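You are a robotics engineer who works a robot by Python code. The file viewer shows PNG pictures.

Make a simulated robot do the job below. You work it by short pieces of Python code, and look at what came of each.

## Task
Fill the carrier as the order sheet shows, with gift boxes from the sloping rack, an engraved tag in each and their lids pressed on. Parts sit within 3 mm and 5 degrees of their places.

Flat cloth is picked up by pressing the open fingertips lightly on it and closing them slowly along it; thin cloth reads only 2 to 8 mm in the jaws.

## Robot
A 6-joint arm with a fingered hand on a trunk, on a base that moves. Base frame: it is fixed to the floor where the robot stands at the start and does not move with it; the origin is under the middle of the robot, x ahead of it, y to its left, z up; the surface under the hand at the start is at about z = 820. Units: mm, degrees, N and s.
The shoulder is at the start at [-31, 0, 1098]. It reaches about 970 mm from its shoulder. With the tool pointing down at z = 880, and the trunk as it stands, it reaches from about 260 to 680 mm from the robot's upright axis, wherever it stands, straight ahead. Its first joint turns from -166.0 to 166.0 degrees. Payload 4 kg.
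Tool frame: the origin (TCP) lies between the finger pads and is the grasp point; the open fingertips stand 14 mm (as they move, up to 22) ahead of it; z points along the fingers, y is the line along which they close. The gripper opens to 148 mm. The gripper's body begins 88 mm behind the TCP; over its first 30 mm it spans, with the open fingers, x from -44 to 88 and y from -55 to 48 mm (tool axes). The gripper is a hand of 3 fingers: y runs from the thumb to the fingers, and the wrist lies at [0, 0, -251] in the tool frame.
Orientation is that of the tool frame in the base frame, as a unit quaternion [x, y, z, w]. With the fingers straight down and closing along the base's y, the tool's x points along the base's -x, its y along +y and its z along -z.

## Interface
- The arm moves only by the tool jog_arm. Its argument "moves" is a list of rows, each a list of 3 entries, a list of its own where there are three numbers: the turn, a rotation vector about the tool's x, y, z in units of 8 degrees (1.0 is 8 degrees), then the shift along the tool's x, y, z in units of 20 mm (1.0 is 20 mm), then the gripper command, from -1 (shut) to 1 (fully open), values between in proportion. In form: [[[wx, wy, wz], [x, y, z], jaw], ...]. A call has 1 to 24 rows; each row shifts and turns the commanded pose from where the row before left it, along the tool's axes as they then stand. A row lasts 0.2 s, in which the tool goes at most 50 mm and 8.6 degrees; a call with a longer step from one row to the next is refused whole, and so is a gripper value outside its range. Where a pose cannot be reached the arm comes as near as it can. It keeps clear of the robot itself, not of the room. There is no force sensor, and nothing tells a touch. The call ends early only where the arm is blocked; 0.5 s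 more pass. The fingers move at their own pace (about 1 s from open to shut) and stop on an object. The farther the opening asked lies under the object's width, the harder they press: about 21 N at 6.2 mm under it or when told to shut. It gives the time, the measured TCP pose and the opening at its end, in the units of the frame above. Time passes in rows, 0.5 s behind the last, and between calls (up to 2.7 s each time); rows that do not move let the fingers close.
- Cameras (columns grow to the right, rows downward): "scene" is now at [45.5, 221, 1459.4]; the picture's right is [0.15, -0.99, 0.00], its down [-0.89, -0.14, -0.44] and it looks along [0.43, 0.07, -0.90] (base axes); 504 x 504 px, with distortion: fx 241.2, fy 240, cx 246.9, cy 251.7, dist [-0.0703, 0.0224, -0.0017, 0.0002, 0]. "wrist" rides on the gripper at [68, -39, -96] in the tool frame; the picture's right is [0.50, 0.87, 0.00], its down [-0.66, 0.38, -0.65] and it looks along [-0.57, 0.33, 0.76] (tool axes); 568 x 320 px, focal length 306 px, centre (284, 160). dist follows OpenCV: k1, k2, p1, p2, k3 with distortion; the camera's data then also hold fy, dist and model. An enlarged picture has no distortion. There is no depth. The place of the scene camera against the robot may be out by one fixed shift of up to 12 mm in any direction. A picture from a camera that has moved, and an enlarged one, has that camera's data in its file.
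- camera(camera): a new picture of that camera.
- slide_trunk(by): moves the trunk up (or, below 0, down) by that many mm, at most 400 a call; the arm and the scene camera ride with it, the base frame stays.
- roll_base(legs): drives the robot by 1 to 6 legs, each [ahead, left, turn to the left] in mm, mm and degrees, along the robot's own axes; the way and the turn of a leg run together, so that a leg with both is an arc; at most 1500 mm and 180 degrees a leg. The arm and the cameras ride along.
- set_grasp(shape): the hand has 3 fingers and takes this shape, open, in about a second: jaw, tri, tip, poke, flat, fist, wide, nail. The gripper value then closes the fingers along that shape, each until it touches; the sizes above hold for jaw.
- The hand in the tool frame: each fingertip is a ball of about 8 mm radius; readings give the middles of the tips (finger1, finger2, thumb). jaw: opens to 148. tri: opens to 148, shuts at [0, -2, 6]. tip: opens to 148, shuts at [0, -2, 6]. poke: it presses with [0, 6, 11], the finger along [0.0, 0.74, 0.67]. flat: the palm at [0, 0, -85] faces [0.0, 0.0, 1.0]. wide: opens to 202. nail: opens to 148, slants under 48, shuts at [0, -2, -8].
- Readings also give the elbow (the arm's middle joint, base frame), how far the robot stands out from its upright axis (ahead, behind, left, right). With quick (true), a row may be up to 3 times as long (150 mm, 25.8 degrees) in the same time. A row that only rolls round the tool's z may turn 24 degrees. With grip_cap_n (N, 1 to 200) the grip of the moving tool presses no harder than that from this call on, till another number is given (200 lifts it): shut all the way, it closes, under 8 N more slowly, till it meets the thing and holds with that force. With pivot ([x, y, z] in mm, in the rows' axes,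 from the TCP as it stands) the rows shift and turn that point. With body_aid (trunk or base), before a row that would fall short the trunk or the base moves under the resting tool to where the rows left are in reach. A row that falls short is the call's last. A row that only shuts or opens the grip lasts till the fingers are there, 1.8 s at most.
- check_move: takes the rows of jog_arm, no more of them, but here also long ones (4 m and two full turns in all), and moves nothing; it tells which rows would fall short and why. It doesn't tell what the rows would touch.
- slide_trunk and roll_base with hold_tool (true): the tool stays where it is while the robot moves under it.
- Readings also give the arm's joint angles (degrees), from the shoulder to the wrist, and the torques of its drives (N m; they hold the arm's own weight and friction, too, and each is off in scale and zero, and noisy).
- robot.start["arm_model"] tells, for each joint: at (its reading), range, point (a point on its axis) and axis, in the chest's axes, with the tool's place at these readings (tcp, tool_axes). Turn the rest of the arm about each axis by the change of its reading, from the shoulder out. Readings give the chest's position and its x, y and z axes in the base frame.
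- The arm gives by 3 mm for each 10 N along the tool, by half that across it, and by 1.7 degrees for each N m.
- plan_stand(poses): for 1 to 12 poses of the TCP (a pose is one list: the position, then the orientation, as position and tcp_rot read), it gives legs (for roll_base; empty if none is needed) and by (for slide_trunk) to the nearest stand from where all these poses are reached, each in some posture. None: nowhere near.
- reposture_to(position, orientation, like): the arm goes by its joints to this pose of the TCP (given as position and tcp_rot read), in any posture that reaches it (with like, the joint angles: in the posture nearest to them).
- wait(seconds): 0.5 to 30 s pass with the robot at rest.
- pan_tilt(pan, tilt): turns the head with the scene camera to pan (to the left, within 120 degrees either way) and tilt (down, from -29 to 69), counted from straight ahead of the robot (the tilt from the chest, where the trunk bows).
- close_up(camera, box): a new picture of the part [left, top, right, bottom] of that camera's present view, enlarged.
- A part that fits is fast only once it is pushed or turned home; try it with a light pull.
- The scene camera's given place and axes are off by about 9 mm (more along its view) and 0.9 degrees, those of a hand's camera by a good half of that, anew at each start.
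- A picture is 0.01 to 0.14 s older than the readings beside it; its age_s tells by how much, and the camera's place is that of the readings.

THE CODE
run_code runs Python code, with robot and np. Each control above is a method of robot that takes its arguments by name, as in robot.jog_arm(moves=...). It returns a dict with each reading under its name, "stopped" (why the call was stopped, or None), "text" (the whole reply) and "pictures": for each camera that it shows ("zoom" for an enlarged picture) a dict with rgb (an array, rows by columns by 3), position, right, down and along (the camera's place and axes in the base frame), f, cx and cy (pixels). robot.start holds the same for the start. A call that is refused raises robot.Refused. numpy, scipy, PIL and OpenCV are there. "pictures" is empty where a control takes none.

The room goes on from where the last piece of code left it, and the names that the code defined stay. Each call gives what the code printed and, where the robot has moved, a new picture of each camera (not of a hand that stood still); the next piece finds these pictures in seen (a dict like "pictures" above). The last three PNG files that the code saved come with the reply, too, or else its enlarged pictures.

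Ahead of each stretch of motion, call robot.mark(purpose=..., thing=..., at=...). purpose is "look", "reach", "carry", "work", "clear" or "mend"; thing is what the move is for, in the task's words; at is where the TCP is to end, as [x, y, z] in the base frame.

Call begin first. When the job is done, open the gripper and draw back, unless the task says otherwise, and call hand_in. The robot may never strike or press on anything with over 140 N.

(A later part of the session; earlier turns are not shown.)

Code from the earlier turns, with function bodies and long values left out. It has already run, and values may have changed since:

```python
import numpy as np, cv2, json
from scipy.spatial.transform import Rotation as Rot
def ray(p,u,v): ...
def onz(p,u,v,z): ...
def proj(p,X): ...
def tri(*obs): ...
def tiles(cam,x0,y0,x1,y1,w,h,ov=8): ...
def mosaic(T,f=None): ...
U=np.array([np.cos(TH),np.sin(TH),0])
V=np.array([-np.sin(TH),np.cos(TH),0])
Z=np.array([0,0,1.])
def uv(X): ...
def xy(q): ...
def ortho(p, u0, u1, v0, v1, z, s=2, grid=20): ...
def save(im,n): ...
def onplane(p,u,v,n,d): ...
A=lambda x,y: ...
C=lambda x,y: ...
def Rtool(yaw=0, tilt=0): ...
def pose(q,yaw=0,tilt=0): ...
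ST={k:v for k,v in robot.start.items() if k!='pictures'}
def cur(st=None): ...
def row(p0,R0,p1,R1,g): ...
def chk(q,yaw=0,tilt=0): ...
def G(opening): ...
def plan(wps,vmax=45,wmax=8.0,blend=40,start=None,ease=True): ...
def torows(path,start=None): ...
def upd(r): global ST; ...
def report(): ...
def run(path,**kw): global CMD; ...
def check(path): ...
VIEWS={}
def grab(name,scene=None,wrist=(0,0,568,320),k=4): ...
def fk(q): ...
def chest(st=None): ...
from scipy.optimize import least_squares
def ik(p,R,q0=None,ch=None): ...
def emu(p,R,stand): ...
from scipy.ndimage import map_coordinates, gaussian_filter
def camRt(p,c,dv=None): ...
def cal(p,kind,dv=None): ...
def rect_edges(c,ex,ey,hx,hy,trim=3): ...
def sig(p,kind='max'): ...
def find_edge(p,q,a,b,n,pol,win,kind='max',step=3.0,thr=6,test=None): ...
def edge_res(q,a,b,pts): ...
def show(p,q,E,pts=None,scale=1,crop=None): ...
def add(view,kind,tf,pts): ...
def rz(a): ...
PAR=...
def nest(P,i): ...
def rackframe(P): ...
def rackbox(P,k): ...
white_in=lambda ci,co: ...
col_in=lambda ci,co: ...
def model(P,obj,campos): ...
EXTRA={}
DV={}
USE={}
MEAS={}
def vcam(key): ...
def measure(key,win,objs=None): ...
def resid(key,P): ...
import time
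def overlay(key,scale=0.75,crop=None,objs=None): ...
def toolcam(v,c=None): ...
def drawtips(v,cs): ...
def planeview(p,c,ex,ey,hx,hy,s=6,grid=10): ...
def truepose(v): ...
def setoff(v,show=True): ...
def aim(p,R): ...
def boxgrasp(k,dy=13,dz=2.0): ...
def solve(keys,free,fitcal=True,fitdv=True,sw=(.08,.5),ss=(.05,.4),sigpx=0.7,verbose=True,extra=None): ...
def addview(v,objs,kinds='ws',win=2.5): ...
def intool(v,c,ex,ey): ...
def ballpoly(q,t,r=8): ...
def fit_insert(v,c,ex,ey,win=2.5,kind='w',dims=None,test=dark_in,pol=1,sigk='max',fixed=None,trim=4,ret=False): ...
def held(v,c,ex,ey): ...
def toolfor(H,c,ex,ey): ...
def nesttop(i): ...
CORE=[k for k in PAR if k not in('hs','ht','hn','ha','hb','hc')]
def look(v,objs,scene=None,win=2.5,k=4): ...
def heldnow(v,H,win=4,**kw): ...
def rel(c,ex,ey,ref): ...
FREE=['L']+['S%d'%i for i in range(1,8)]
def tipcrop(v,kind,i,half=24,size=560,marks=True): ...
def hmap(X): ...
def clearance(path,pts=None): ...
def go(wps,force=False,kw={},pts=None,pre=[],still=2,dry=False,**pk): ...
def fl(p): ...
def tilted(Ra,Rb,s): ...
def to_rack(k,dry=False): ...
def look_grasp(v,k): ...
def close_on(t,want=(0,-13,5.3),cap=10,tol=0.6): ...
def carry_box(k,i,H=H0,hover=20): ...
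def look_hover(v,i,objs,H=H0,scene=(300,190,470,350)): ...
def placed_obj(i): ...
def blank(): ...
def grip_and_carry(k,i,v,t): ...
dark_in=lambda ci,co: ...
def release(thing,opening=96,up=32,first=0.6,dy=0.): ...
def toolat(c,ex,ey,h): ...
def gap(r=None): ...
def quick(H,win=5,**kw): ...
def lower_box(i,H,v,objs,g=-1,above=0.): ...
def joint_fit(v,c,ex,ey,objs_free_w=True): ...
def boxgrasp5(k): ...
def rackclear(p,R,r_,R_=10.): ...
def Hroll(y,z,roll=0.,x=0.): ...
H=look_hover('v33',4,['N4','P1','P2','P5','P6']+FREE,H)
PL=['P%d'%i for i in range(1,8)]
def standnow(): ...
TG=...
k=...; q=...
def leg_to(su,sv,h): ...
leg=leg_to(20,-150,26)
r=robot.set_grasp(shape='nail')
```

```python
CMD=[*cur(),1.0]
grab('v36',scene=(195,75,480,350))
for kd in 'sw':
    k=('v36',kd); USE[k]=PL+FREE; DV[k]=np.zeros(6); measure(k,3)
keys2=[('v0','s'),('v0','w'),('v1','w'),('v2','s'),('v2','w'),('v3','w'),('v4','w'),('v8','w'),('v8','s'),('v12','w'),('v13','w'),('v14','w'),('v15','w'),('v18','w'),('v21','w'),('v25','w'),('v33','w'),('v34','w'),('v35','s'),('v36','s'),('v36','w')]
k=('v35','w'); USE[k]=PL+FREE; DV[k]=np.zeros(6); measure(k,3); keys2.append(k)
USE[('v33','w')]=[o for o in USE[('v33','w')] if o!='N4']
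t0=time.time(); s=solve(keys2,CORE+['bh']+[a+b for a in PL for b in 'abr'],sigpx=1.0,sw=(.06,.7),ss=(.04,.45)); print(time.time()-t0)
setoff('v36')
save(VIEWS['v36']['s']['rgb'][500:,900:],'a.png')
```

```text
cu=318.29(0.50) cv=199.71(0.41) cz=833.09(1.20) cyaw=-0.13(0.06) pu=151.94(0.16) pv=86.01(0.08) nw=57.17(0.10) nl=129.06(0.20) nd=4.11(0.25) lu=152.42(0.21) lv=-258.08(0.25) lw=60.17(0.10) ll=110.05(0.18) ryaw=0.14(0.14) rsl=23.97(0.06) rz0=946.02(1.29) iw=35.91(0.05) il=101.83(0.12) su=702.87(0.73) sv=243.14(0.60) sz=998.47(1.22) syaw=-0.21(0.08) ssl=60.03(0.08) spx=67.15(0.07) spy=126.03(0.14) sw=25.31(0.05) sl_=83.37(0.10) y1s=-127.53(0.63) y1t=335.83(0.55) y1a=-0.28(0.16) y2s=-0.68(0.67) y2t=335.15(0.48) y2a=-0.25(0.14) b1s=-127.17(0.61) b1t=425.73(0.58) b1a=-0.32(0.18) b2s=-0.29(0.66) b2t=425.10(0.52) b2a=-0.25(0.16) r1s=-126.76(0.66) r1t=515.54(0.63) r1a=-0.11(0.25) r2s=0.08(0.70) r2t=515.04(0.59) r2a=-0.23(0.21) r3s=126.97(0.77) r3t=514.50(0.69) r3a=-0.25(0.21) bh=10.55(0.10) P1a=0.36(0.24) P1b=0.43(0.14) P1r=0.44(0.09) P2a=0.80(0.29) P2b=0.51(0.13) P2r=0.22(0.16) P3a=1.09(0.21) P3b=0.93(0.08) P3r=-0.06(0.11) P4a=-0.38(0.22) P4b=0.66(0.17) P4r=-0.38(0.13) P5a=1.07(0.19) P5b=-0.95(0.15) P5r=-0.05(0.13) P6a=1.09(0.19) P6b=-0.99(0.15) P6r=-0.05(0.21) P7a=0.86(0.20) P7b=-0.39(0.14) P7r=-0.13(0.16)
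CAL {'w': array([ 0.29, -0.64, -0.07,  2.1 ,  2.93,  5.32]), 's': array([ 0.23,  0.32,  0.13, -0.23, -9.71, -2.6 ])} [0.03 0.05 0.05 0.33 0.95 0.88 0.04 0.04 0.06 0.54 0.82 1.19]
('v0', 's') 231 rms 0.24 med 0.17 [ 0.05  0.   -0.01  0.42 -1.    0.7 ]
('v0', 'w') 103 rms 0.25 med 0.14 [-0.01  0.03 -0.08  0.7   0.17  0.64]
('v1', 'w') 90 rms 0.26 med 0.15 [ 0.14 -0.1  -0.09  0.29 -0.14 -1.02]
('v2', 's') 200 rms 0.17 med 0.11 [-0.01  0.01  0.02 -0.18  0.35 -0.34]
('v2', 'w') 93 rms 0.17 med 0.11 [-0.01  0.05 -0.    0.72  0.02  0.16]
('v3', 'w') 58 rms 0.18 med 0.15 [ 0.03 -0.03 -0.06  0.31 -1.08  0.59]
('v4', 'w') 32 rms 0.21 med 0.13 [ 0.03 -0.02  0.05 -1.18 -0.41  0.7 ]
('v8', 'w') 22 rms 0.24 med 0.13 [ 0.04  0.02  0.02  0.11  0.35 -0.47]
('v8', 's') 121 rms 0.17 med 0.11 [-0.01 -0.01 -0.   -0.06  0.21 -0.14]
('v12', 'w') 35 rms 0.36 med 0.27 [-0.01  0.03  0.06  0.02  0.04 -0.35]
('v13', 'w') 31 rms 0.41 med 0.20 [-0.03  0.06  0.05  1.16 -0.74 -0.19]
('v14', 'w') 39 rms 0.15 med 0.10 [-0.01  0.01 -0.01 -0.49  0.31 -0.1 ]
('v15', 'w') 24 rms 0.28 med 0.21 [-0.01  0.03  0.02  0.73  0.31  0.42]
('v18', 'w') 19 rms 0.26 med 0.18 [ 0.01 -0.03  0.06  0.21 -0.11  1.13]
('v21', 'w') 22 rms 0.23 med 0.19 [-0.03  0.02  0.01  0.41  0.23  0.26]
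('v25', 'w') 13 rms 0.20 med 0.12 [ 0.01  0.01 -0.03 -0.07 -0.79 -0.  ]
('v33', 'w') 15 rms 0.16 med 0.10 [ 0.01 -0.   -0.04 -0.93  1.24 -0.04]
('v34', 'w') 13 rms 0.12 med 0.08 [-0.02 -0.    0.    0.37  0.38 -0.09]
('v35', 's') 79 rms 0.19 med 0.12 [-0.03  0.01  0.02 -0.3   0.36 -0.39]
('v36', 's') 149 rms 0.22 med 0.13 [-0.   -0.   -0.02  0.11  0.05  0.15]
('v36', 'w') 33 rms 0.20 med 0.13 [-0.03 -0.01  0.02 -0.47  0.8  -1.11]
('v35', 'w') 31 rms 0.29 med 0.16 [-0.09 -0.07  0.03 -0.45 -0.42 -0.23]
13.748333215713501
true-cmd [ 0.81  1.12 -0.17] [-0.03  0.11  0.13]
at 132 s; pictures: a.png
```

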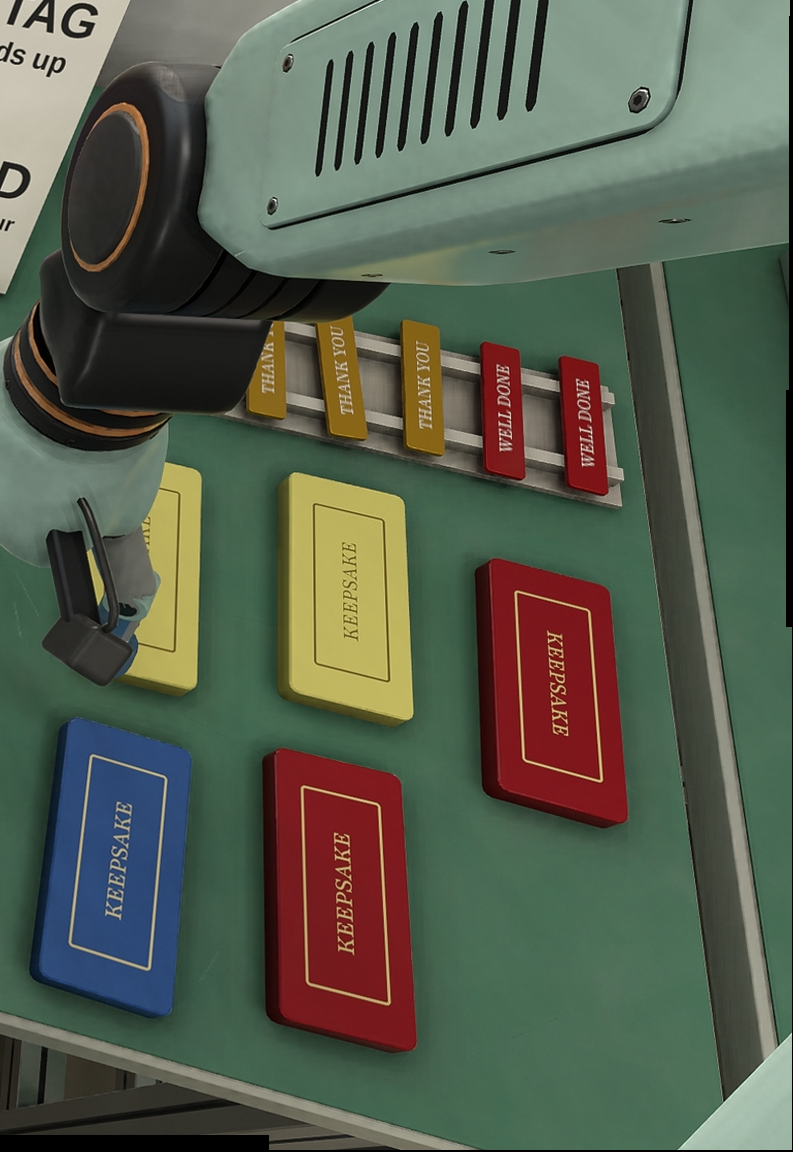

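```python
_sig=sig
def sig(p,kind='max'):
    key='sig_'+kind
    if key not in p and kind in('rb','nb','nr','ny'):
        a=p['rgb'].astype(np.float32); s_=a.sum(2)+30
        p[key]=cv2.GaussianBlur({'rb':a[...,0]-a[...,2],'nb':300*(a[...,2]-a[...,1])/s_,'nr':300*(a[...,0]-a[...,1])/s_,'ny':300*(a[...,0]-a[...,2])/s_}[kind],(0,0),1.0)
    return _sig(p,kind)
_find=find_edge
def find_edge(p,q,a,b,n,pol,win,kind='max',step=3.0,thr=6,test=None):
    if abs(pol)!=2: return _find(p,q,a,b,n,pol,win,kind,step,thr,test)
    # a thin printed line: +2 lighter, -2 darker than its ground
    m=max(3,int(np.linalg.norm(b-a)/step)); X=a+(b-a)*np.linspace(0,1,m)[:,None]
    if ((X-q['position'])@q['along']).min()<20: return np.zeros((0,2))
    x=proj(q,X); t=x[-1]-x[0]; t/=np.linalg.norm(t); nn=np.array([-t[1],t[0]]); S=sig(p,kind); H_,W_=S.shape; out=[]
    for X_,x_ in zip(X,x):
        pm=abs((proj(q,X_+n)[0]-x_)@nn); hw=max(2.5,1.1*pm); w=max(3,win*pm)+hw+2; s_=np.arange(-w,w+.01,.5); P_=x_+s_[:,None]*nn
        if P_[:,0].min()<3 or P_[:,1].min()<3 or P_[:,0].max()>W_-4 or P_[:,1].max()>H_-4: continue
        pr=np.mean([map_coordinates(S,[P_[:,1]+k*t[1],P_[:,0]+k*t[0]],order=1) for k in(-2,0,2)],0)*np.sign(pol); h=int(round(hw*2))
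        rg=pr[h:-h]-np.maximum(pr[:-2*h],pr[2*h:]); i=int(np.argmax(rg))
        if rg[i]<14: continue
        seg=pr[i:i+2*h+1]; ww=np.clip(seg-np.linspace(seg[0],seg[-1],len(seg))-0.3*rg[i],0,None); e=P_[0]+nn*.5*(i+ww@np.arange(len(seg))/ww.sum())
        if test is not None:
            cs_=[p['rgb'][int(np.clip(e[1]+k*(hw+1)*nn[1],0,H_-1)),int(np.clip(e[0]+k*(hw+1)*nn[0],0,W_-1))].astype(float) for k in(-1,1)]
            if not test(*cs_): continue
        out.append(e)
    return np.array(out).reshape(-1,2)
isb=lambda c:c[2]>1.45*c[0]+12 and c[2]>c[1]+18
isr=lambda c:c[0]>1.6*c[1]+8 and c[0]>1.5*c[2]+8
isy=lambda c:c[0]>1.2*c[2]+18 and c[1]>1.15*c[2]+12
isB=lambda c:c[2]>1.7*c[1]+10
TAGC={1:'b',2:'b',3:'g',4:'g',5:'g',6:'r',7:'r'}
TAGT={'b':('nb',lambda i,o:isB(i) and not isB(o)),'g':('ny',lambda i,o:isy(i) and not isy(o)),'r':('nr',lambda i,o:isr(i) and not isr(o))}
PAR.update(tz=832.,tw=20.,tl=88.,tt=2.)
for i,(u_,v_,a_) in enumerate([(591.5,-185,-2),(594.5,-226.5,0),(593.5,-268.7,.5),(591,-309,4.5),(593,-353,-.7),(590,-395,-2),(591.5,-436.5,-2)],1):
    PAR.update({'T%du'%i:u_-1.,'T%dv'%i:v_+1.5,'T%da'%i:float(a_)})
def tagpose(P,i): R=rz(P['T%da'%i]); return xy([P['T%du'%i],P['T%dv'%i],P['tz']]),R@U,R@V
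def slab(c,ex,ey,hl,hw,th,campos,trim):
    n_=np.cross(ex,ey); return [((a-n_*th,b-n_*th,n) if (campos-a)@n>0 else (a,b,n)) for a,b,n in rect_edges(c,ex,ey,hl,hw,trim)]
def tagmodel(i):
    kd,test=TAGT[TAGC[i]]
    return lambda P,cp:[(*e,-1,test,kd) for e in slab(*tagpose(P,i),P['tl']/2,P['tw']/2,P['tt'],cp,3)]
for i in range(1,8): EXTRA['T%d'%i]=tagmodel(i)
LIDC={1:'y',2:'y',3:'r',4:'b',5:'r',6:'b',7:'r'}
LIDT={'y':(-2,'g',lambda i,o:isy(i) and isy(o)),'r':(2,'g',lambda i,o:isr(i) and isr(o)),'b':(2,'r',lambda i,o:isb(i) and isb(o))}
PAR.update(lz=831.,fw=35.,fl=95.)
q=vcam(('v0','s')); B_=lambda x,y:(x/1.5+1520,y/1.5+750)
for i,cs_ in {1:[(285,643),(375,629),(472,847),(379,863)],2:[(531,573),(619,562),(727,773),(634,787)],3:[(805,591),(893,580),(1008,794),(918,806)],4:[(447,1031),(547,1020),(653,1291),(546,1304)],5:[(702,956),(796,940),(932,1195),(834,1214)],6:[(116,285),(82,224),(288,179),(321,236)]}.items():
    X=np.array([uv(onz(q,*B_(*a),831)) for a in cs_]); d_=(X[0]+X[1]-X[2]-X[3])/2 if i<6 else (X[2]+X[3]-X[0]-X[1])/2
    print(i,X.mean(0),np.linalg.norm(d_),np.linalg.norm(X[0]-X[1]))
    PAR.update({'D%du'%i:X.mean(0)[0],'D%dv'%i:X.mean(0)[1],'D%da'%i:float(np.degrees(np.arctan2(d_[1],d_[0])))})
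def lidpose(P,i): R=rz(P['D%da'%i]); return xy([P['D%du'%i],P['D%dv'%i],P['lz']]),R@U,R@V
def lidmodel(i):
    pol,kd,test=LIDT[LIDC[i]]
    return lambda P,cp:[(*e,pol,test,kd) for e in rect_edges(*lidpose(P,i),P['fl']/2,P['fw']/2,3)]
for i in range(1,8): EXTRA['D%d'%i]=lidmodel(i)
TAGS=['T%d'%i for i in range(1,8)]; LIDS=['D%d'%i for i in range(1,7)]
ks=[('v0','s'),('v0','w'),('v2','s'),('v35','s'),('v36','s'),('v36','w')]
TP=['tz','tw','tl','tt']+[a+b for a in TAGS for b in 'uva']; LP=['lz','fw','fl']+[a+b for a in LIDS for b in 'uva']
for win,sp in((4,3),(1.5,1)):
    for k in ks: USE[k]=[o for o in USE[k] if o not in TAGS+LIDS]+TAGS+LIDS; measure(k,win,TAGS+LIDS)
    s=solve(ks,TP+LP,fitcal=False,fitdv=sp==1,sigpx=sp,verbose=sp==1,sw=(.06,.7))
save(overlay(('v36','w'),0.6),'a.png')
```

```text
1 [ 441.55 -208.2   831.  ] 95.0611974126186 35.89513231420627
2 [ 455.34 -312.32  831.  ] 95.597111555095 35.65465663752335
3 [ 429.79 -411.38  831.  ] 95.21987105838488 35.82573325827798
4 [ 279.16 -204.57  831.  ] 95.85444689282204 35.57573746596547
5 [ 292.27 -306.61  831.  ] 95.09259841921718 35.29419674423741
6 [ 693.68 -228.87  831.  ] 95.33234556826814 35.31201040590756
tz=833.38(0.58) tw=19.14(0.37) tl=87.42(0.52) tt=2.86(0.54) T1u=593.17(0.36) T1v=-184.13(0.24) T1a=-2.04(0.16) T2u=593.51(30.00) T2v=-226.01(0.37) T2a=0.42(0.21) T3u=592.52(29.99) T3v=-268.23(0.67) T3a=1.11(0.46) T4u=590.08(29.90) T4v=-308.45(2.50) T4a=4.73(0.45) T5u=591.99(30.00) T5v=-351.98(0.50) T5a=-0.64(0.44) T6u=588.98(29.98) T6v=-394.07(1.12) T6a=-2.01(0.42) T7u=590.46(29.98) T7v=-436.05(1.10) T7a=-1.94(0.44) lz=829.96(0.30) fw=35.68(0.09) fl=95.11(0.16) D1u=442.25(0.25) D1v=-208.04(0.21) D1a=0.48(0.14) D2u=455.68(0.31) D2v=-312.63(0.30) D2a=-0.03(0.35) D3u=430.68(0.30) D3v=-411.52(0.35) D3a=-1.59(0.35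) D4u=279.81(0.20) D4v=-204.96(0.22) D4a=-2.40(0.21) D5u=293.05(0.23) D5v=-306.86(0.29) D5a=1.15(0.32) D6u=695.33(0.35) D6v=-228.66(0.26) D6a=-82.83(0.34)
('v0', 's') 337 rms 0.23 med 0.15 [ 0.05 -0.02 -0.01  0.67 -1.06  0.79]
('v0', 'w') 123 rms 0.26 med 0.15 [-0.    0.   -0.09  0.87  0.26  0.56]
('v2', 's') 244 rms 0.17 med 0.10 [-0.    0.    0.02 -0.16  0.35 -0.31]
('v35', 's') 115 rms 0.19 med 0.12 [-0.03  0.02  0.01 -0.43  0.35 -0.33]
('v36', 's') 223 rms 0.20 med 0.11 [-0.01  0.   -0.01 -0.01  0.04  0.06]
('v36', 'w') 59 rms 0.27 med 0.14 [-0.04 -0.02  0.01 -0.41  0.8  -1.17]
at 132 s; pictures: a.png
```

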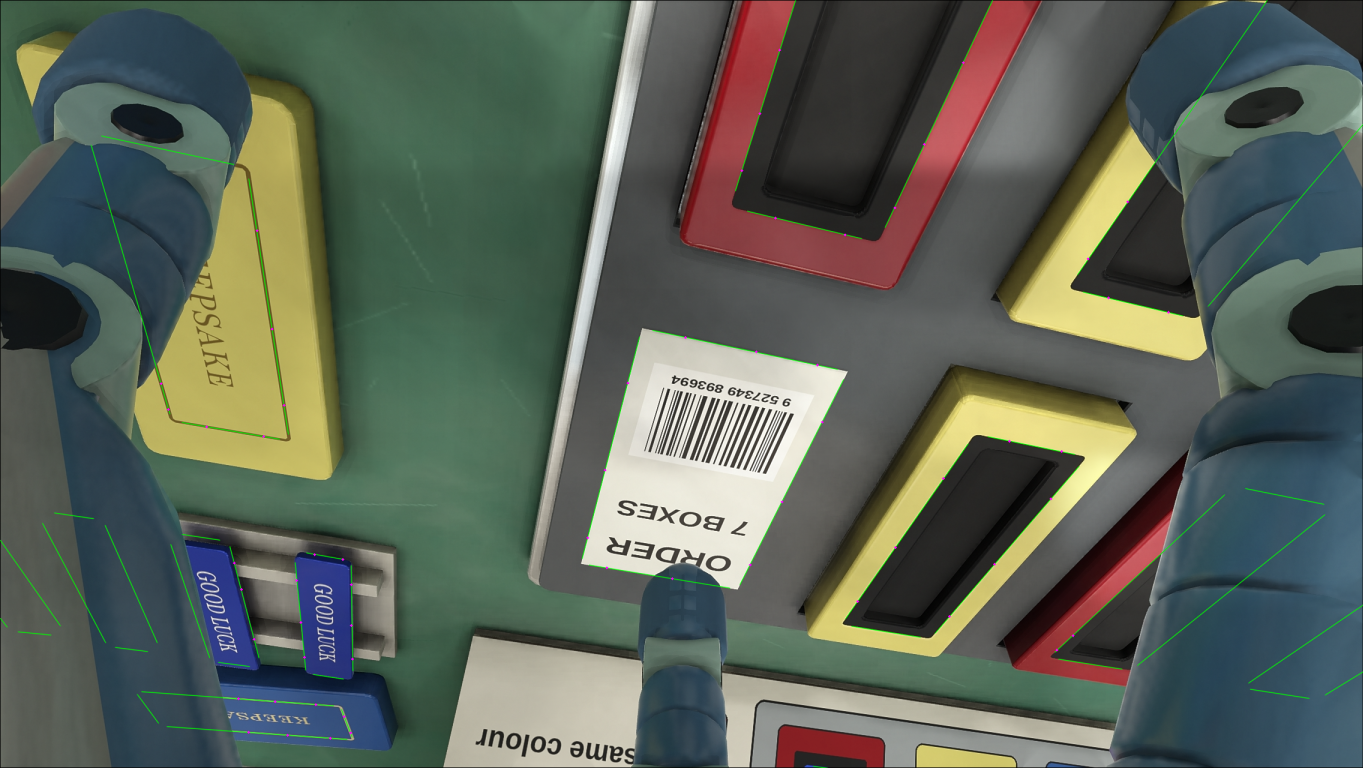

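```python
def measure(key,win,objs=None):
    p=VIEWS[key[0]][key[1]]; q=vcam(key); M=[m for m in MEAS.get(key,[]) if objs is not None and m[0] not in objs]
    for obj in (objs or USE[key]):
        for j,e in enumerate(model(PAR,obj,q['position'])):
            a,b,n,pol,test=e[:5]
            pts=find_edge(p,q,a,b,n,pol,win,test=test,step=min(4,np.linalg.norm(b-a)/8),kind=e[5] if len(e)>5 else 'max',thr=6 if len(e)==5 else 3)
            if len(pts)>=3:
                r=edge_res(q,a,b,pts); t=np.linalg.norm(pts-pts[0],axis=1); keep=np.abs(r-np.median(r))<max(3,4*np.median(np.abs(r-np.median(r))))
                for _ in range(2):
                    if keep.sum()<3: break
                    k_=np.polyfit(t[keep],r[keep],1); keep=np.abs(r-np.polyval(k_,t))<1.2
                if keep.sum()>=3:
                    pts=pts[keep]; M.append((obj,j,np.array([c.mean(0) for c in np.array_split(pts,3 if len(pts)>8 else 2)])))
    MEAS[key]=M
for win,sp in((3.5,3),(1.5,1)):
    for k in ks: measure(k,win,TAGS)
    s=solve(ks,TP,fitcal=False,fitdv=False,sigpx=sp,verbose=sp==1)
def hmap(X):
    q=uv(X); u,v=q[...,0],q[...,1]; h=np.full(u.shape,834.)
    h=np.where((v>-110)&(v<255)&(u>225)&(u<555),np.maximum(h,846),h)
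    h=np.where((v>280)&(v<575)&(u>255)&(u<668),np.maximum(h,933+(u-452.5)*0.445),h)
    h=np.where((v>-135)&(v<305)&(u>590),np.maximum(h,np.minimum(1120,822+(u-598)*1.732)),h)
    return h
p,R=toolat(*tagpose(PAR,1),(0,-4,0)); print(uv(p))
robot.mark(purpose='reach',thing='engraved tag GOOD LUCK',at=fl(p))
pa,Ra=aim(p,R); GO=G(31)
r=go([(pa+68*Z-70*U+20*V,Ra,G(60),42),(pa+36*Z,Ra,GO,22)],blend=40,still=3)
grab('v37',scene=(350,170,470,270))
save(cv2.resize(VIEWS['v37']['w']['rgb'],None,fx=.6,fy=.6,interpolation=cv2.INTER_AREA),'a.png'); save(VIEWS['v37']['s']['rgb'],'b.png')
```

```text
tz=833.17(0.26) tw=19.31(0.24) tl=87.65(0.37) tt=2.57(0.33) T1u=593.28(0.21) T1v=-184.18(0.13) T1a=-2.06(0.16) T2u=596.62(0.25) T2v=-225.97(0.16) T2a=0.54(0.19) T3u=595.49(0.33) T3v=-268.19(0.23) T3a=1.03(0.44) T4u=593.25(0.32) T4v=-308.26(0.22) T4a=4.76(0.45) T5u=591.99(30.00) T5v=-352.05(0.38) T5a=-0.60(0.43) T6u=588.98(29.98) T6v=-394.13(1.06) T6a=-1.98(0.41) T7u=590.46(29.98) T7v=-436.10(1.04) T7a=-1.93(0.44)
('v0', 's') 349 rms 0.23 med 0.16 
('v0', 'w') 125 rms 0.26 med 0.15 
('v2', 's') 248 rms 0.17 med 0.10 
('v35', 's') 119 rms 0.19 med 0.14 
('v36', 's') 227 rms 0.20 med 0.11 
('v36', 'w') 67 rms 1.15 med 0.16 
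[ 593.43 -180.18  833.17]
rows 9 clear [38, 38, 38, 50, 45, 38, 30, 22, 18]
t 134.5 stopped None | uvz [ 593.26 -179.54  868.5 ] meas-cmd [ 0.64  1.76 -0.85] rot err [-0.1, 0.36, 0.0] | grip 30.9 [[20.7, 12.0, -8.4], [-19.9, 11.9, -7.9], [-0.3, -23.0, -7.8]] | q [10.1, 42.0, 0.0, 77.9, 1.9, 51.6, -91.4]
at 135 s; pictures: scene, wrist, a.png, b.png
```

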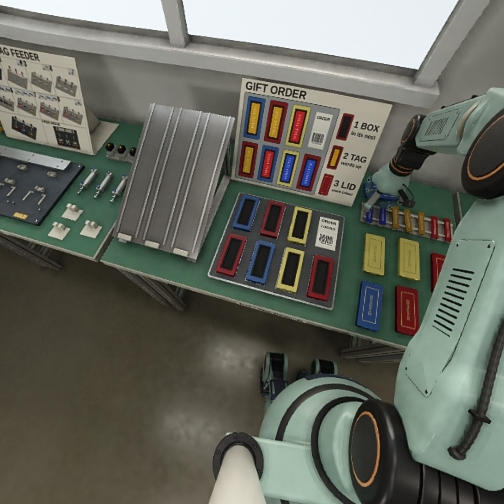

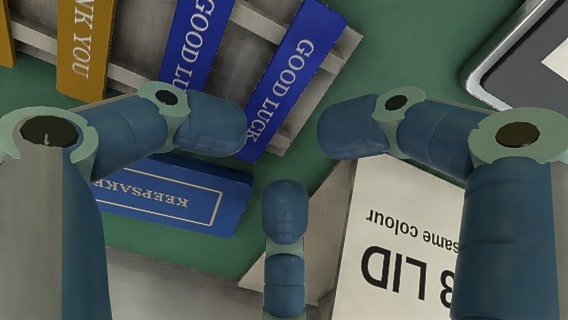

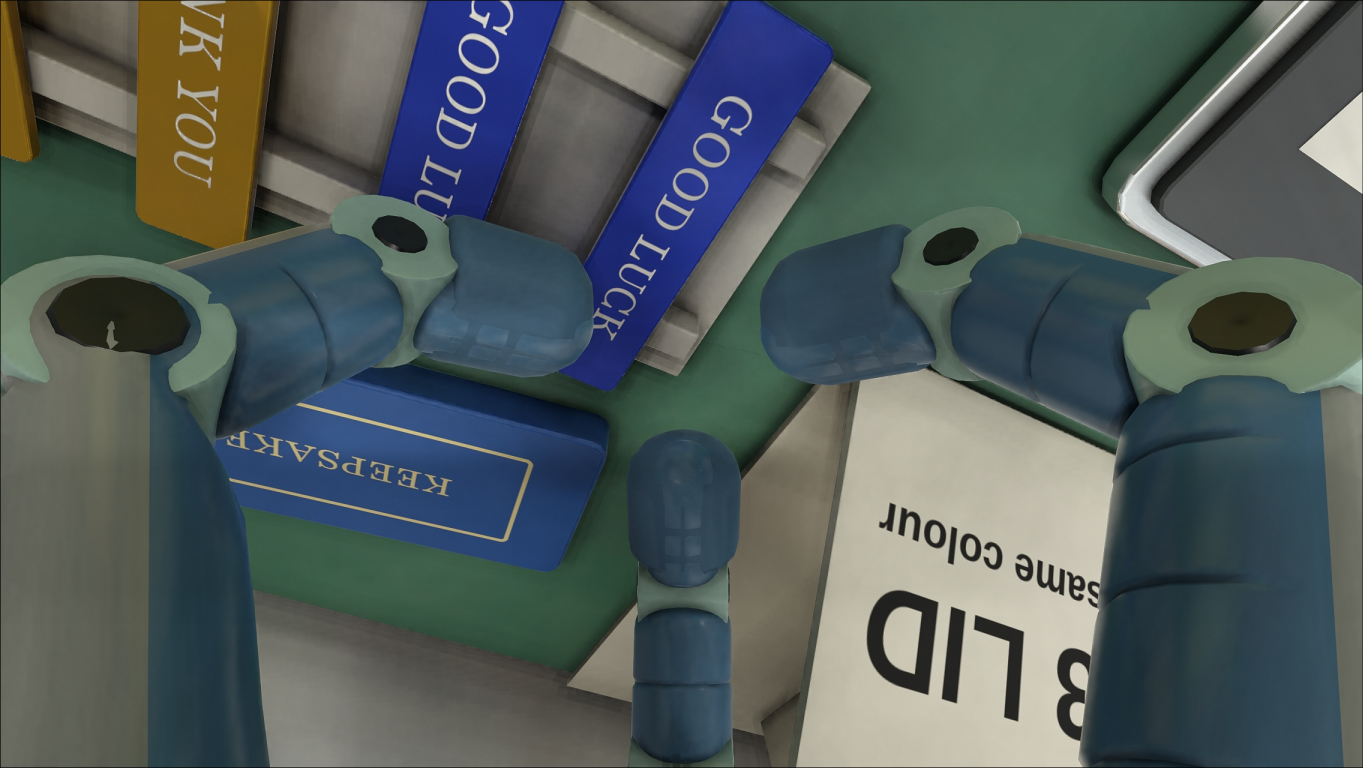

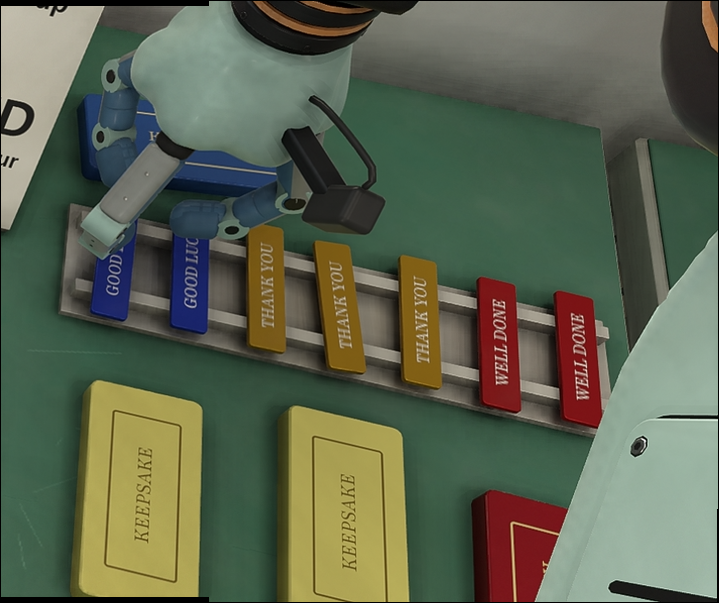

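```python
for i in (5,6,7): PAR['T%du'%i]+=3.0
ks37=addview('v37',TAGS+LIDS+['L']+['S%d'%i for i in range(1,8)],win=3)
ks=[('v0','s'),('v0','w'),('v2','s'),('v35','s'),('v36','s'),('v36','w')]+ks37
for k in ks: measure(k,2.0,TAGS)
s=solve(ks,TP+LP,fitcal=False,sw=(.06,.7))
setoff('v37'); print(intool('v37',*tagpose(PAR,1)))
save(np.vstack([np.hstack([tipcrop('v37','s',i,half=30) for i in range(3)]),np.hstack([tipcrop('v37','w',i,half=30) for i in range(3)])]),'a.png')
c,ex,ey=tagpose(PAR,1)
save(planeview(vcam(('v37','w')),c-2.6*Z-15*V,U,V,55,55,s=8),'b.png')
```

```text
tz=832.66(0.17) tw=19.70(0.07) tl=87.94(0.13) tt=2.10(0.12) T1u=593.51(0.11) T1v=-184.27(0.10) T1a=-1.99(0.08) T2u=596.93(0.16) T2v=-226.32(0.11) T2a=0.45(0.11) T3u=595.58(0.16) T3v=-268.40(0.14) T3a=1.01(0.14) T4u=593.44(0.21) T4v=-308.42(0.16) T4a=4.97(0.17) T5u=595.72(0.20) T5v=-352.29(0.18) T5a=-0.61(0.23) T6u=592.24(0.21) T6v=-394.42(0.19) T6a=-1.96(0.23) T7u=594.54(0.21) T7v=-436.42(0.20) T7a=-1.94(0.23) lz=829.85(0.16) fw=35.69(0.06) fl=95.12(0.10) D1u=442.32(0.14) D1v=-208.12(0.12) D1a=0.47(0.09) D2u=455.75(0.18) D2v=-312.69(0.17) D2a=-0.03(0.20) D3u=430.76(0.18) D3v=-411.60(0.21) D3a=-1.58(0.22) D4u=279.85(0.13) D4v=-205.04(0.13) D4a=-2.40(0.14) D5u=293.11(0.15) D5v=-306.94(0.18) D5a=1.16(0.22) D6u=695.47(0.18) D6v=-228.81(0.12) D6a=-82.87(0.15)
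('v0', 's') 361 rms 0.21 med 0.13 [ 0.03 -0.03 -0.02  0.78 -1.25  0.77]
('v0', 'w') 125 rms 0.26 med 0.18 [ 0.   -0.   -0.1   0.93  0.31  0.62]
('v2', 's') 247 rms 0.16 med 0.10 [ 0.    0.    0.02 -0.15  0.45 -0.35]
('v35', 's') 119 rms 0.16 med 0.11 [-0.02  0.02  0.01 -0.48  0.45 -0.42]
('v36', 's') 239 rms 0.19 med 0.11 [-0.01  0.   -0.02  0.01  0.04  0.06]
('v36', 'w') 65 rms 0.39 med 0.13 [-0.04 -0.03  0.01 -0.4   0.79 -1.2 ]
('v37', 'w') 34 rms 1.16 med 0.20 [-0.05 -0.01 -0.07  0.09  0.52  0.22]
('v37', 's') 92 rms 0.12 med 0.08 [-0.01  0.   -0.01  0.02 -0.06  0.04]
true-cmd [ 0.6   0.56 -0.97] [-0.05  0.26 -0.08]
(array([-0.52, -3.5 , 35.72]), array([-0.03, -0.15, -0.28]))
at 135 s; pictures: a.png, b.png
```

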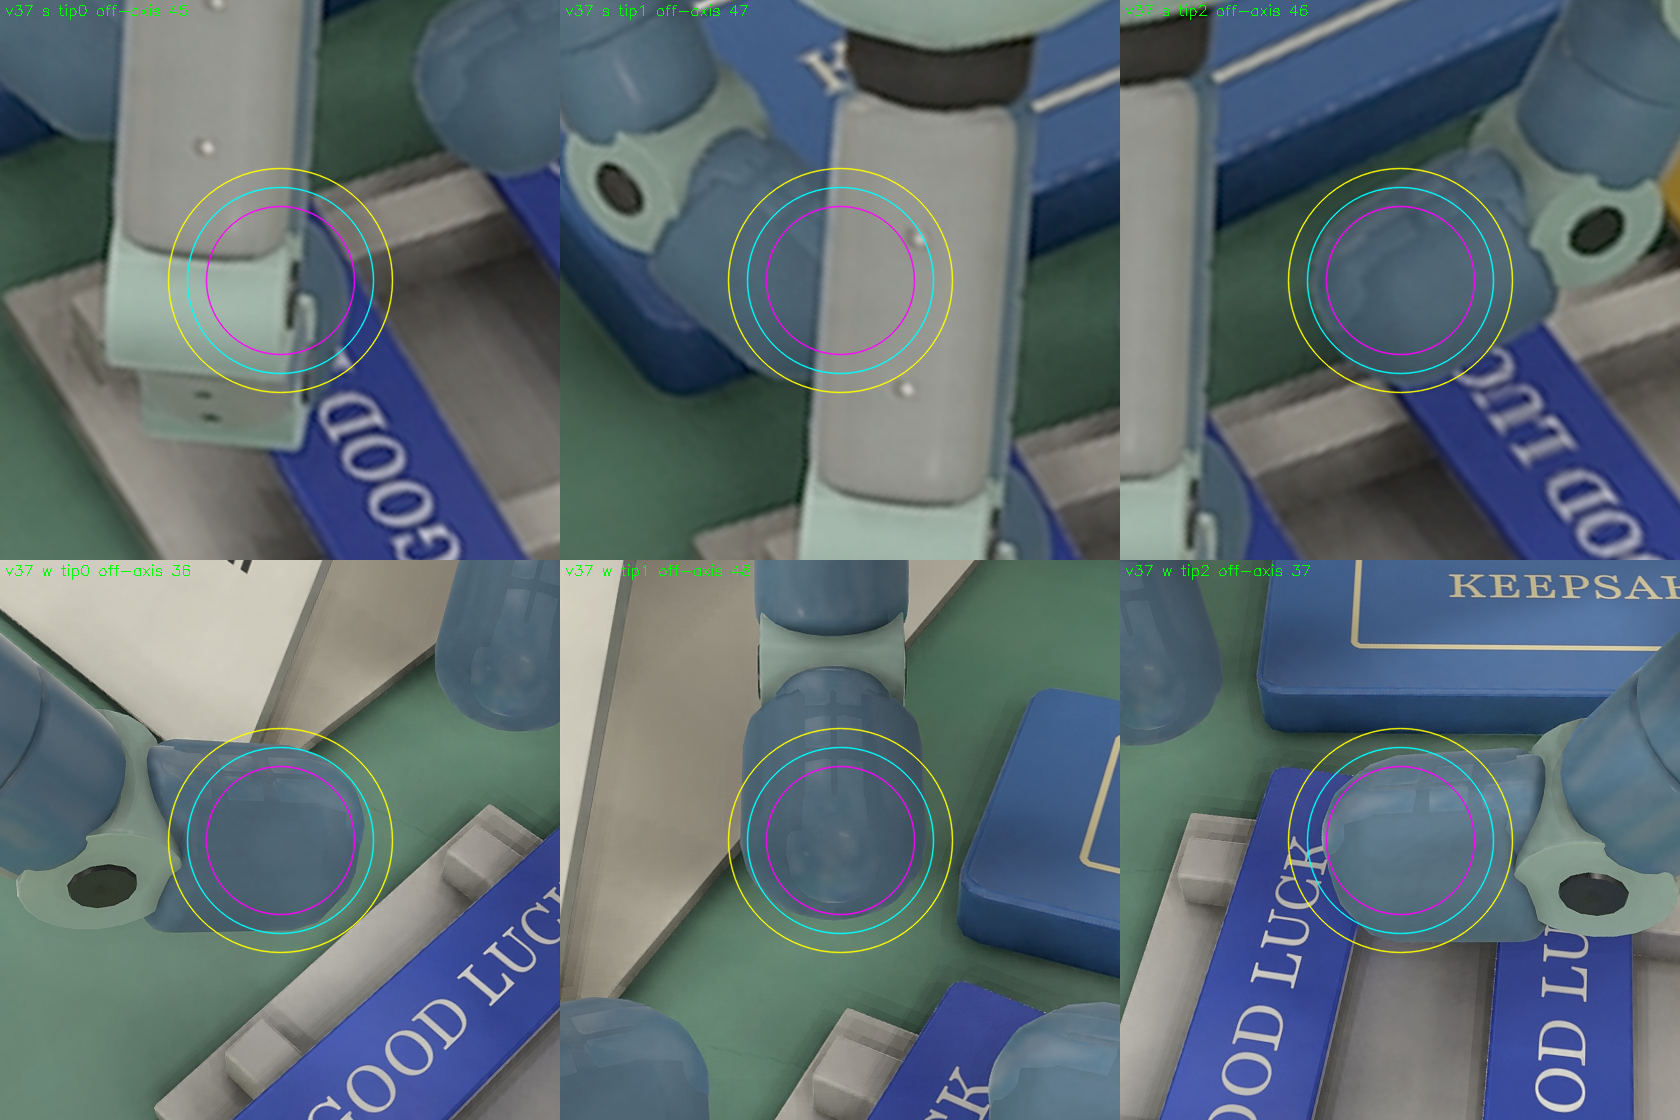

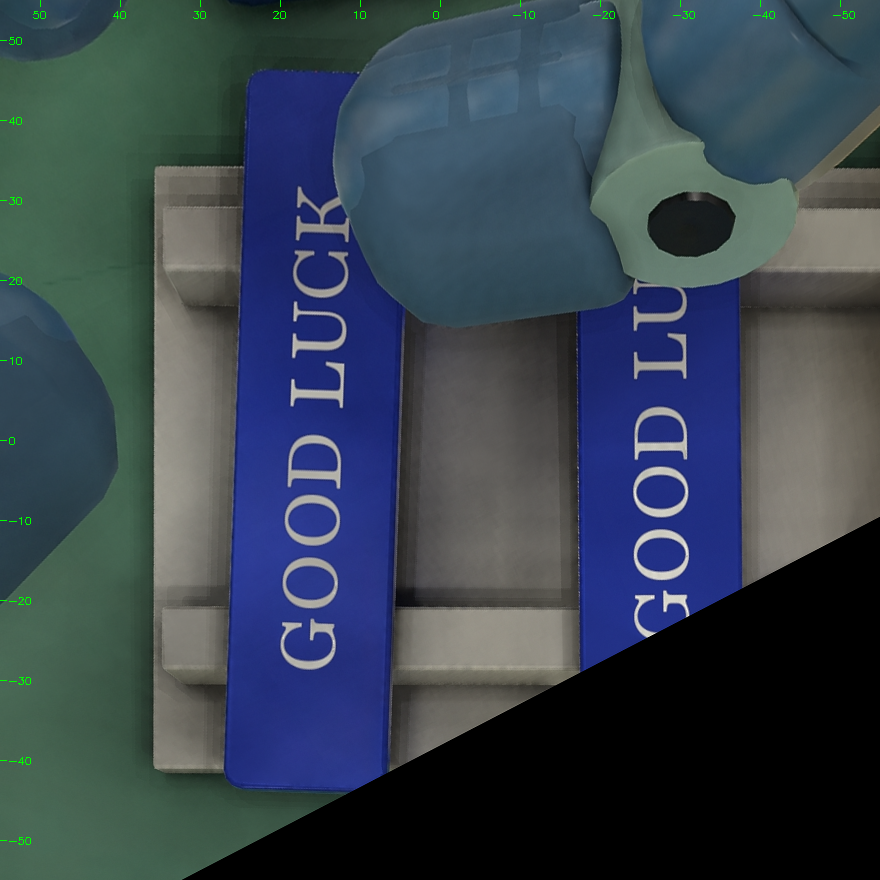

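```python
GO=G(39)
p,R=aim(*toolat(*tagpose(PAR,1),(0,-5.7,-1.5)))
r=go([(p+12*Z,R,GO,13),(p,R,GO,5)],blend=2,ease=False,still=3)
STAT=lambda: TAGS_LEFT+LIDS+['L']
TAGS_LEFT=list(TAGS)
look('v38',STAT()); print(intool('v38',*tagpose(PAR,1)),ST['joint torques'],VIEWS['v37']['st']['joint torques'])
save(cv2.resize(VIEWS['v38']['w']['rgb'],None,fx=.5,fy=.5,interpolation=cv2.INTER_AREA),'a.png')
```

```text
rows 5 clear [7, -4, -10, -14, -18]
t 136.3 stopped None | uvz [ 594.49 -178.05  833.1 ] meas-cmd [1.39 1.09 0.97] rot err [0.11, -0.12, 0.06] | grip 37.4 [[24.2, 14.7, -7.1], [-24.0, 14.2, -8.0], [0.3, -27.3, -8.4]] | q [9.9, 45.3, 0.0, 78.3, 2.2, 47.5, -92.0]

('v38', 'w') 25 rms 0.87 med 0.32 [-0.07  0.   -0.05 -0.99 -0.61 -0.05]
true-cmd [ 1.1   0.26 -0.53] [-0.05 -0.11  0.1 ]
(array([ 0.52, -5.41, -1.06]), array([0.02, 0.38, 0.18])) [0.81, -23.12, -0.24, -5.34, 0.05, 0.03, 0.04] [1.04, -22.76, -0.13, -5.45, 0.06, 0.0, 0.07]
at 136 s; pictures: scene, wrist, a.png
```

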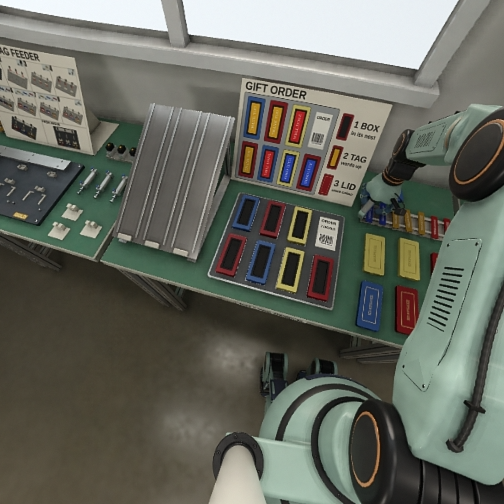

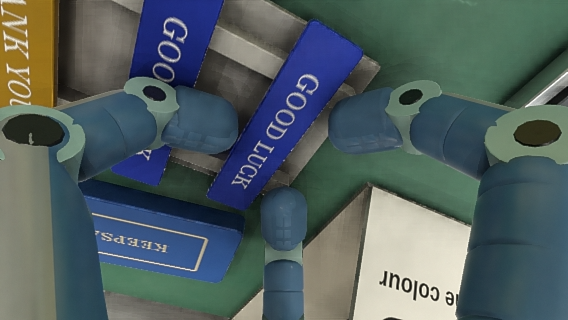

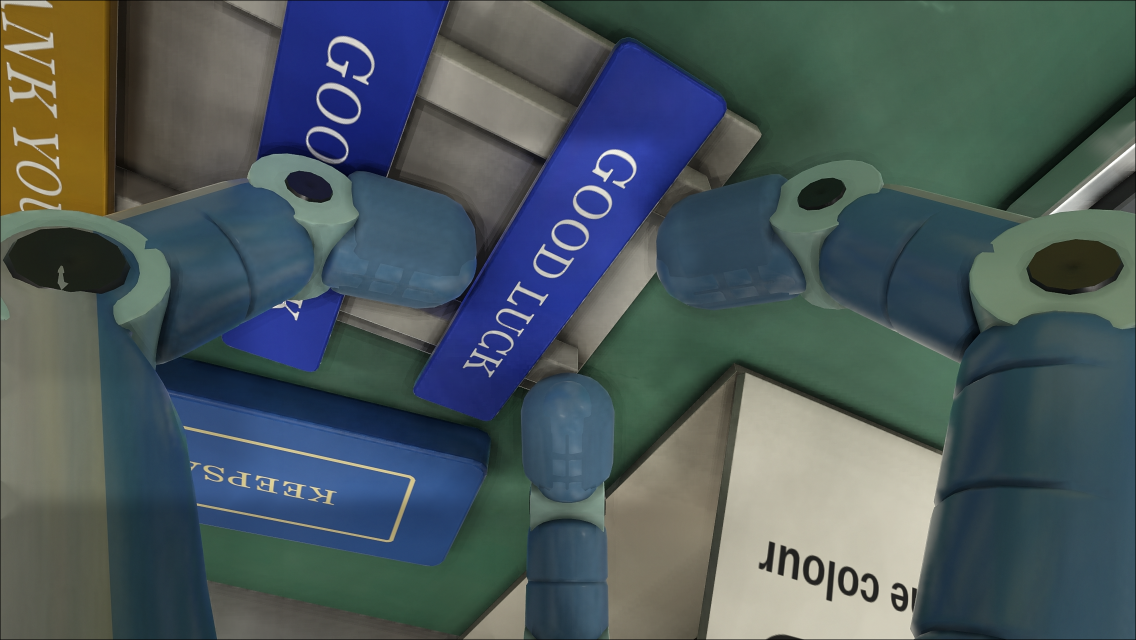

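```python
p0,R0,g0=CMD
r=run([(p0-1.8*Z,R0,g0)]*3)
look('v39',STAT()); print(intool('v39',*tagpose(PAR,1)),ST['joint torques'])
save(cv2.resize(VIEWS['v39']['w']['rgb'][250:1000,600:1700],None,fx=1,fy=1),'a.png')
```

```text
t 137.1 stopped None | uvz [ 594.24 -176.91  830.4 ] meas-cmd [1.13 2.22 0.07] rot err [0.11, -0.12, 0.06] | grip 37.7 [[23.1, 14.0, -7.6], [-24.0, 14.2, -8.0], [0.3, -27.3, -8.4]] | q [9.9, 45.4, 0.0, 78.3, 2.2, 47.3, -92.0]

('v39', 'w') 27 rms 2.95 med 0.34 [-0.08 -0.   -0.04 -0.38 -1.59  1.08]
true-cmd [1.27 0.36 0.47] [ 0.   -0.18  0.11]
(array([ 0.68, -5.52, -1.86]), array([0.07, 0.44, 0.19])) [1.08, -21.28, -0.26, -4.76, -0.05, 0.06, 0.09]
at 137 s; pictures: scene, wrist, a.png
```

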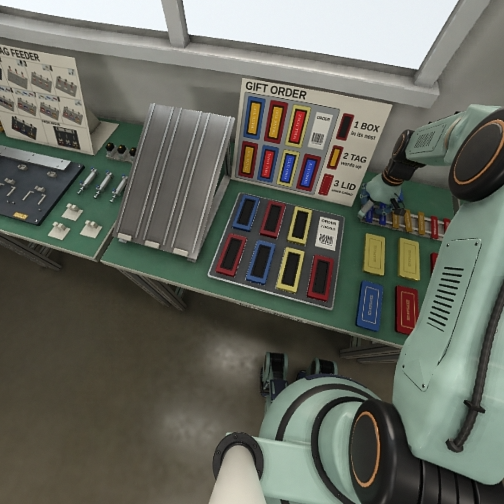

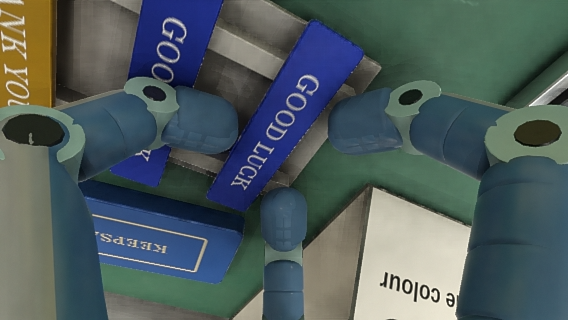

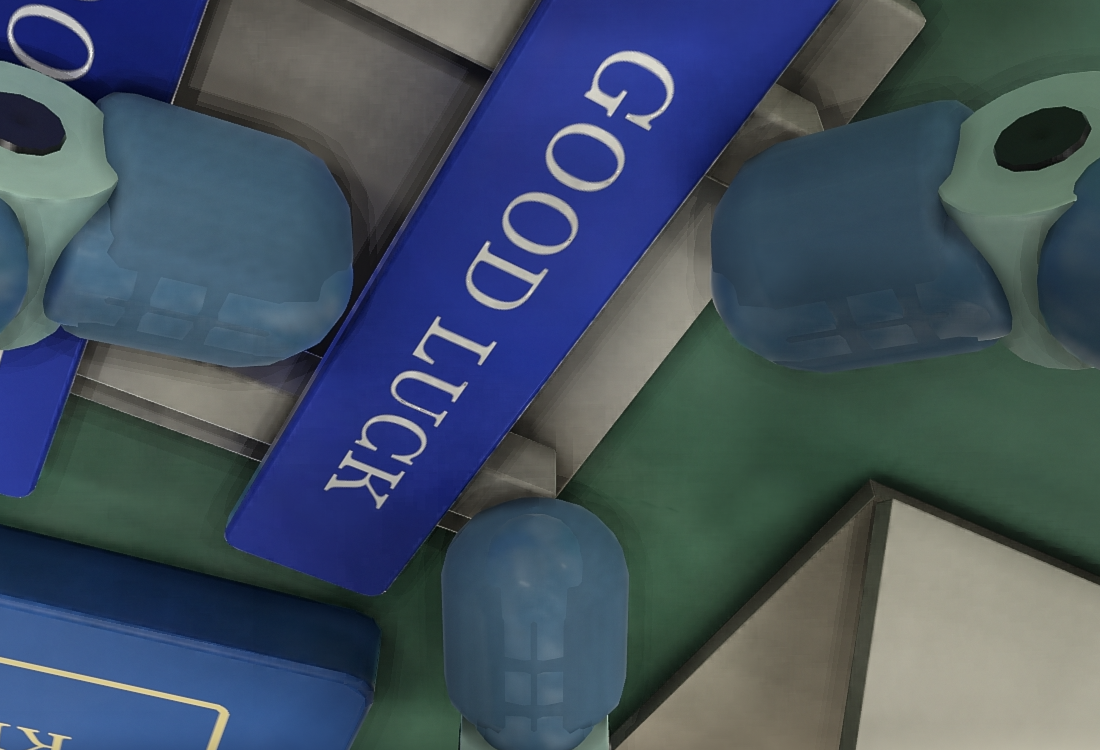

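```python
p0,R0,g0=CMD
r=run([(p0,R0,-1)]*3,grip_cap_n=5); print(gap(),r['joint torques'])
def fit_tag(v,i,c,ex,ey,win=3,kind='w',fixed=None):
    k=(v,kind); q=vcam(k); p=VIEWS[v][kind]; R0=np.stack([ex,ey,np.cross(ex,ey)],1); x=np.zeros(6); kd,test=TAGT[TAGC[i]]
    def pose_(x): R=R0@Rot.from_rotvec(np.radians(x[3:])).as_matrix(); return c+R0@x[:3],R[:,0],R[:,1]
    E=lambda x: slab(*pose_(x),PAR['tl']/2,PAR['tw']/2,PAR['tt'],q['position'],2.5)
    sg=np.array(fixed if fixed is not None else [10,10,3,4,3,10.])
    for w in (win,1.0):
        pts=[find_edge(p,q,a,b,n,-1,w,test=test,step=1.5,kind=kd,thr=3) for a,b,n in E(x)]
        s=least_squares(lambda x:np.concatenate([edge_res(q,a,b,P_)/2 for (a,b,n),P_ in zip(E(x),pts)]+[x/sg]),x,loss='soft_l1',f_scale=0.5); x=s.x
    print('fit',x,'n',[len(a) for a in pts],'med res %.2f'%(2*np.median(np.abs(s.fun[:-6]))))
    return pose_(x)
grab('v40'); DV[('v40','w')]=np.zeros(6)
cc=fit_tag('v40',1,*tagpose(PAR,1)); print(intool('v40',*cc))
save(cv2.resize(VIEWS['v40']['w']['rgb'][100:1000,600:1700],None,fx=1,fy=1),'a.png')
```

```text
t 138.8 stopped None | uvz [ 593.83 -176.88  830.5 ] meas-cmd [0.72 2.26 0.17] rot err [0.11, -0.12, 0.06] | grip 21.3 [[8.4, 5.0, -6.7], [-18.9, 11.1, -8.3], [0.0, -24.9, -8.5]] | q [9.9, 45.3, 0.0, 78.3, 2.1, 47.3, -91.9]
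32.95 [0.99, -21.38, -0.17, -4.91, -0.16, 0.02, 0.1]
fit [ 1.38 -1.1   1.55  0.08 -0.06  4.39] n [9, 3, 48, 45] med res 0.17
(array([-0.94, -7.17, -1.61]), array([-0.06,  0.26, -4.24]))
at 139 s; pictures: scene, wrist, a.png
```

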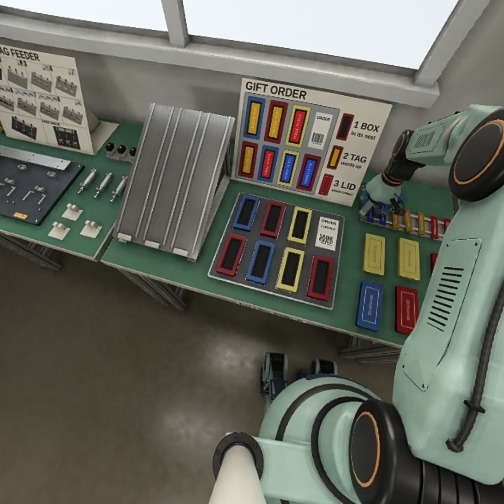

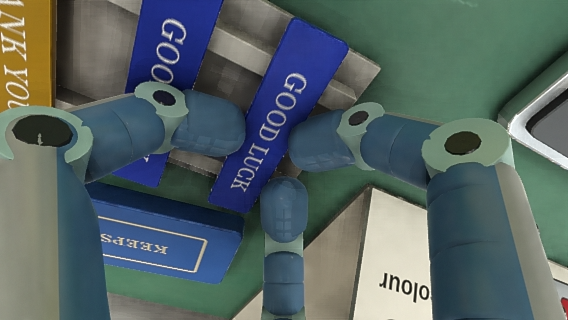

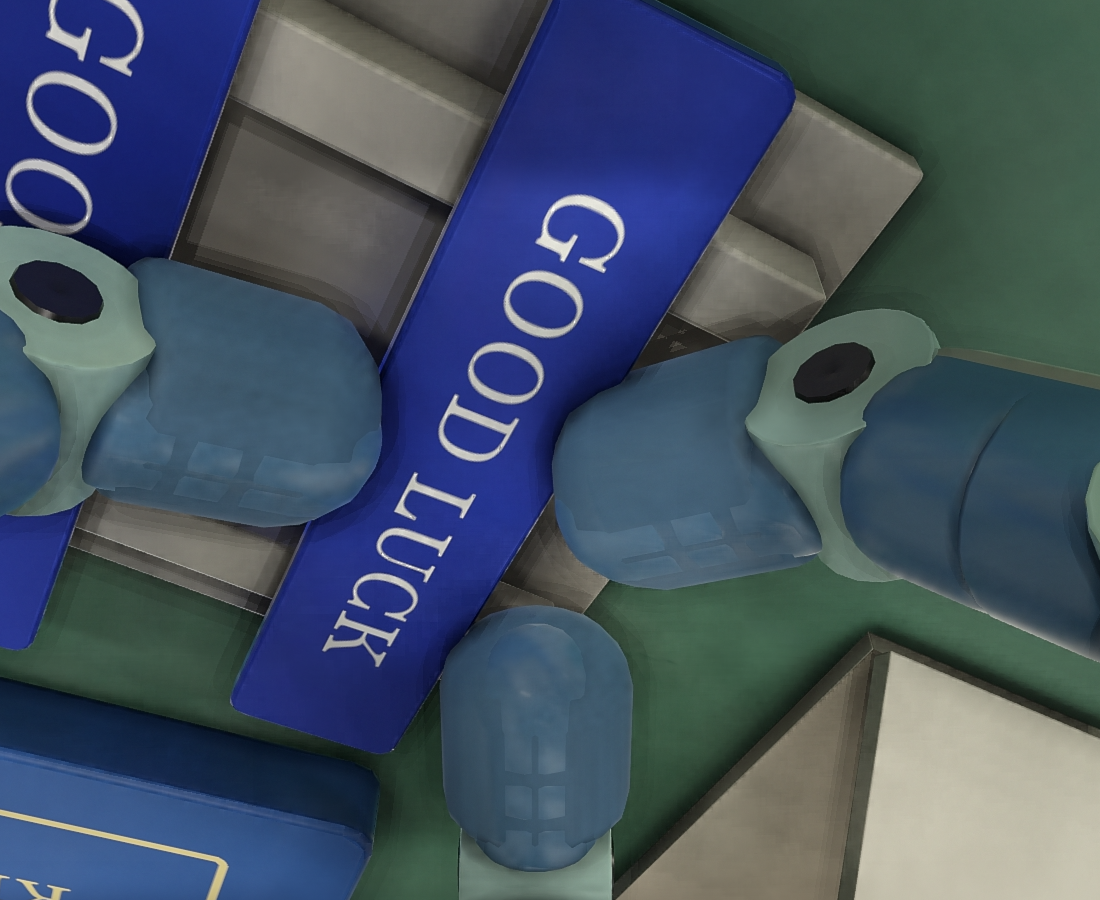

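```python
def boxtop(i):
    c,ex,ey=nest(PAR,i); R=rz(PAR['P%dr'%i]); return c+ex*PAR['P%da'%i]+ey*PAR['P%db'%i]+Z*PAR['bh'],R@ex,R@ey
HT=held('v40',*cc)
p0,R0,g0=CMD
robot.mark(purpose='carry',thing='engraved tag GOOD LUCK',at=fl(toolfor(HT,*boxtop(7))[0]))
r=run([(p0+5*Z,R0,-1),(p0+13*Z,R0,-1),(p0+13*Z,R0,-1)]); print(gap())
def tagnow(v,i,H,win=3,**kw):
    p,R=truepose(v); Rb=R@H[1]; cc=fit_tag(v,i,p+R@H[0],Rb[:,0],Rb[:,1],win=win,**kw); print('in tool',intool(v,*cc)); return cc
grab('v41',scene=(350,180,434,264)); DV[('v41','w')]=np.zeros(6)
cc=tagnow('v41',1,HT,win=4)
save(cv2.resize(VIEWS['v41']['w']['rgb'][0:1000,600:1700],None,fx=.8,fy=.8),'a.png'); save(VIEWS['v41']['s']['rgb'],'b.png')
```

```text
t 139.7 stopped None | uvz [ 595.   -178.12  844.2 ] meas-cmd [1.89 1.02 0.87] rot err [0.11, -0.12, 0.06] | grip 18.7 [[4.1, 6.8, -9.4], [-13.9, 8.2, -11.1], [-0.4, -23.4, -7.6]] | q [9.9, 44.1, 0.0, 78.4, 2.1, 48.4, -91.9]
30.9
fit [ 0.47 -0.62  0.96 12.89 -2.57 -3.9 ] n [5, 9, 46, 42] med res 0.24
in tool (array([-1.45, -7.75, -2.56]), array([-13.03,  -1.83,  -0.29]))
at 140 s; pictures: scene, wrist, a.png, b.png
```

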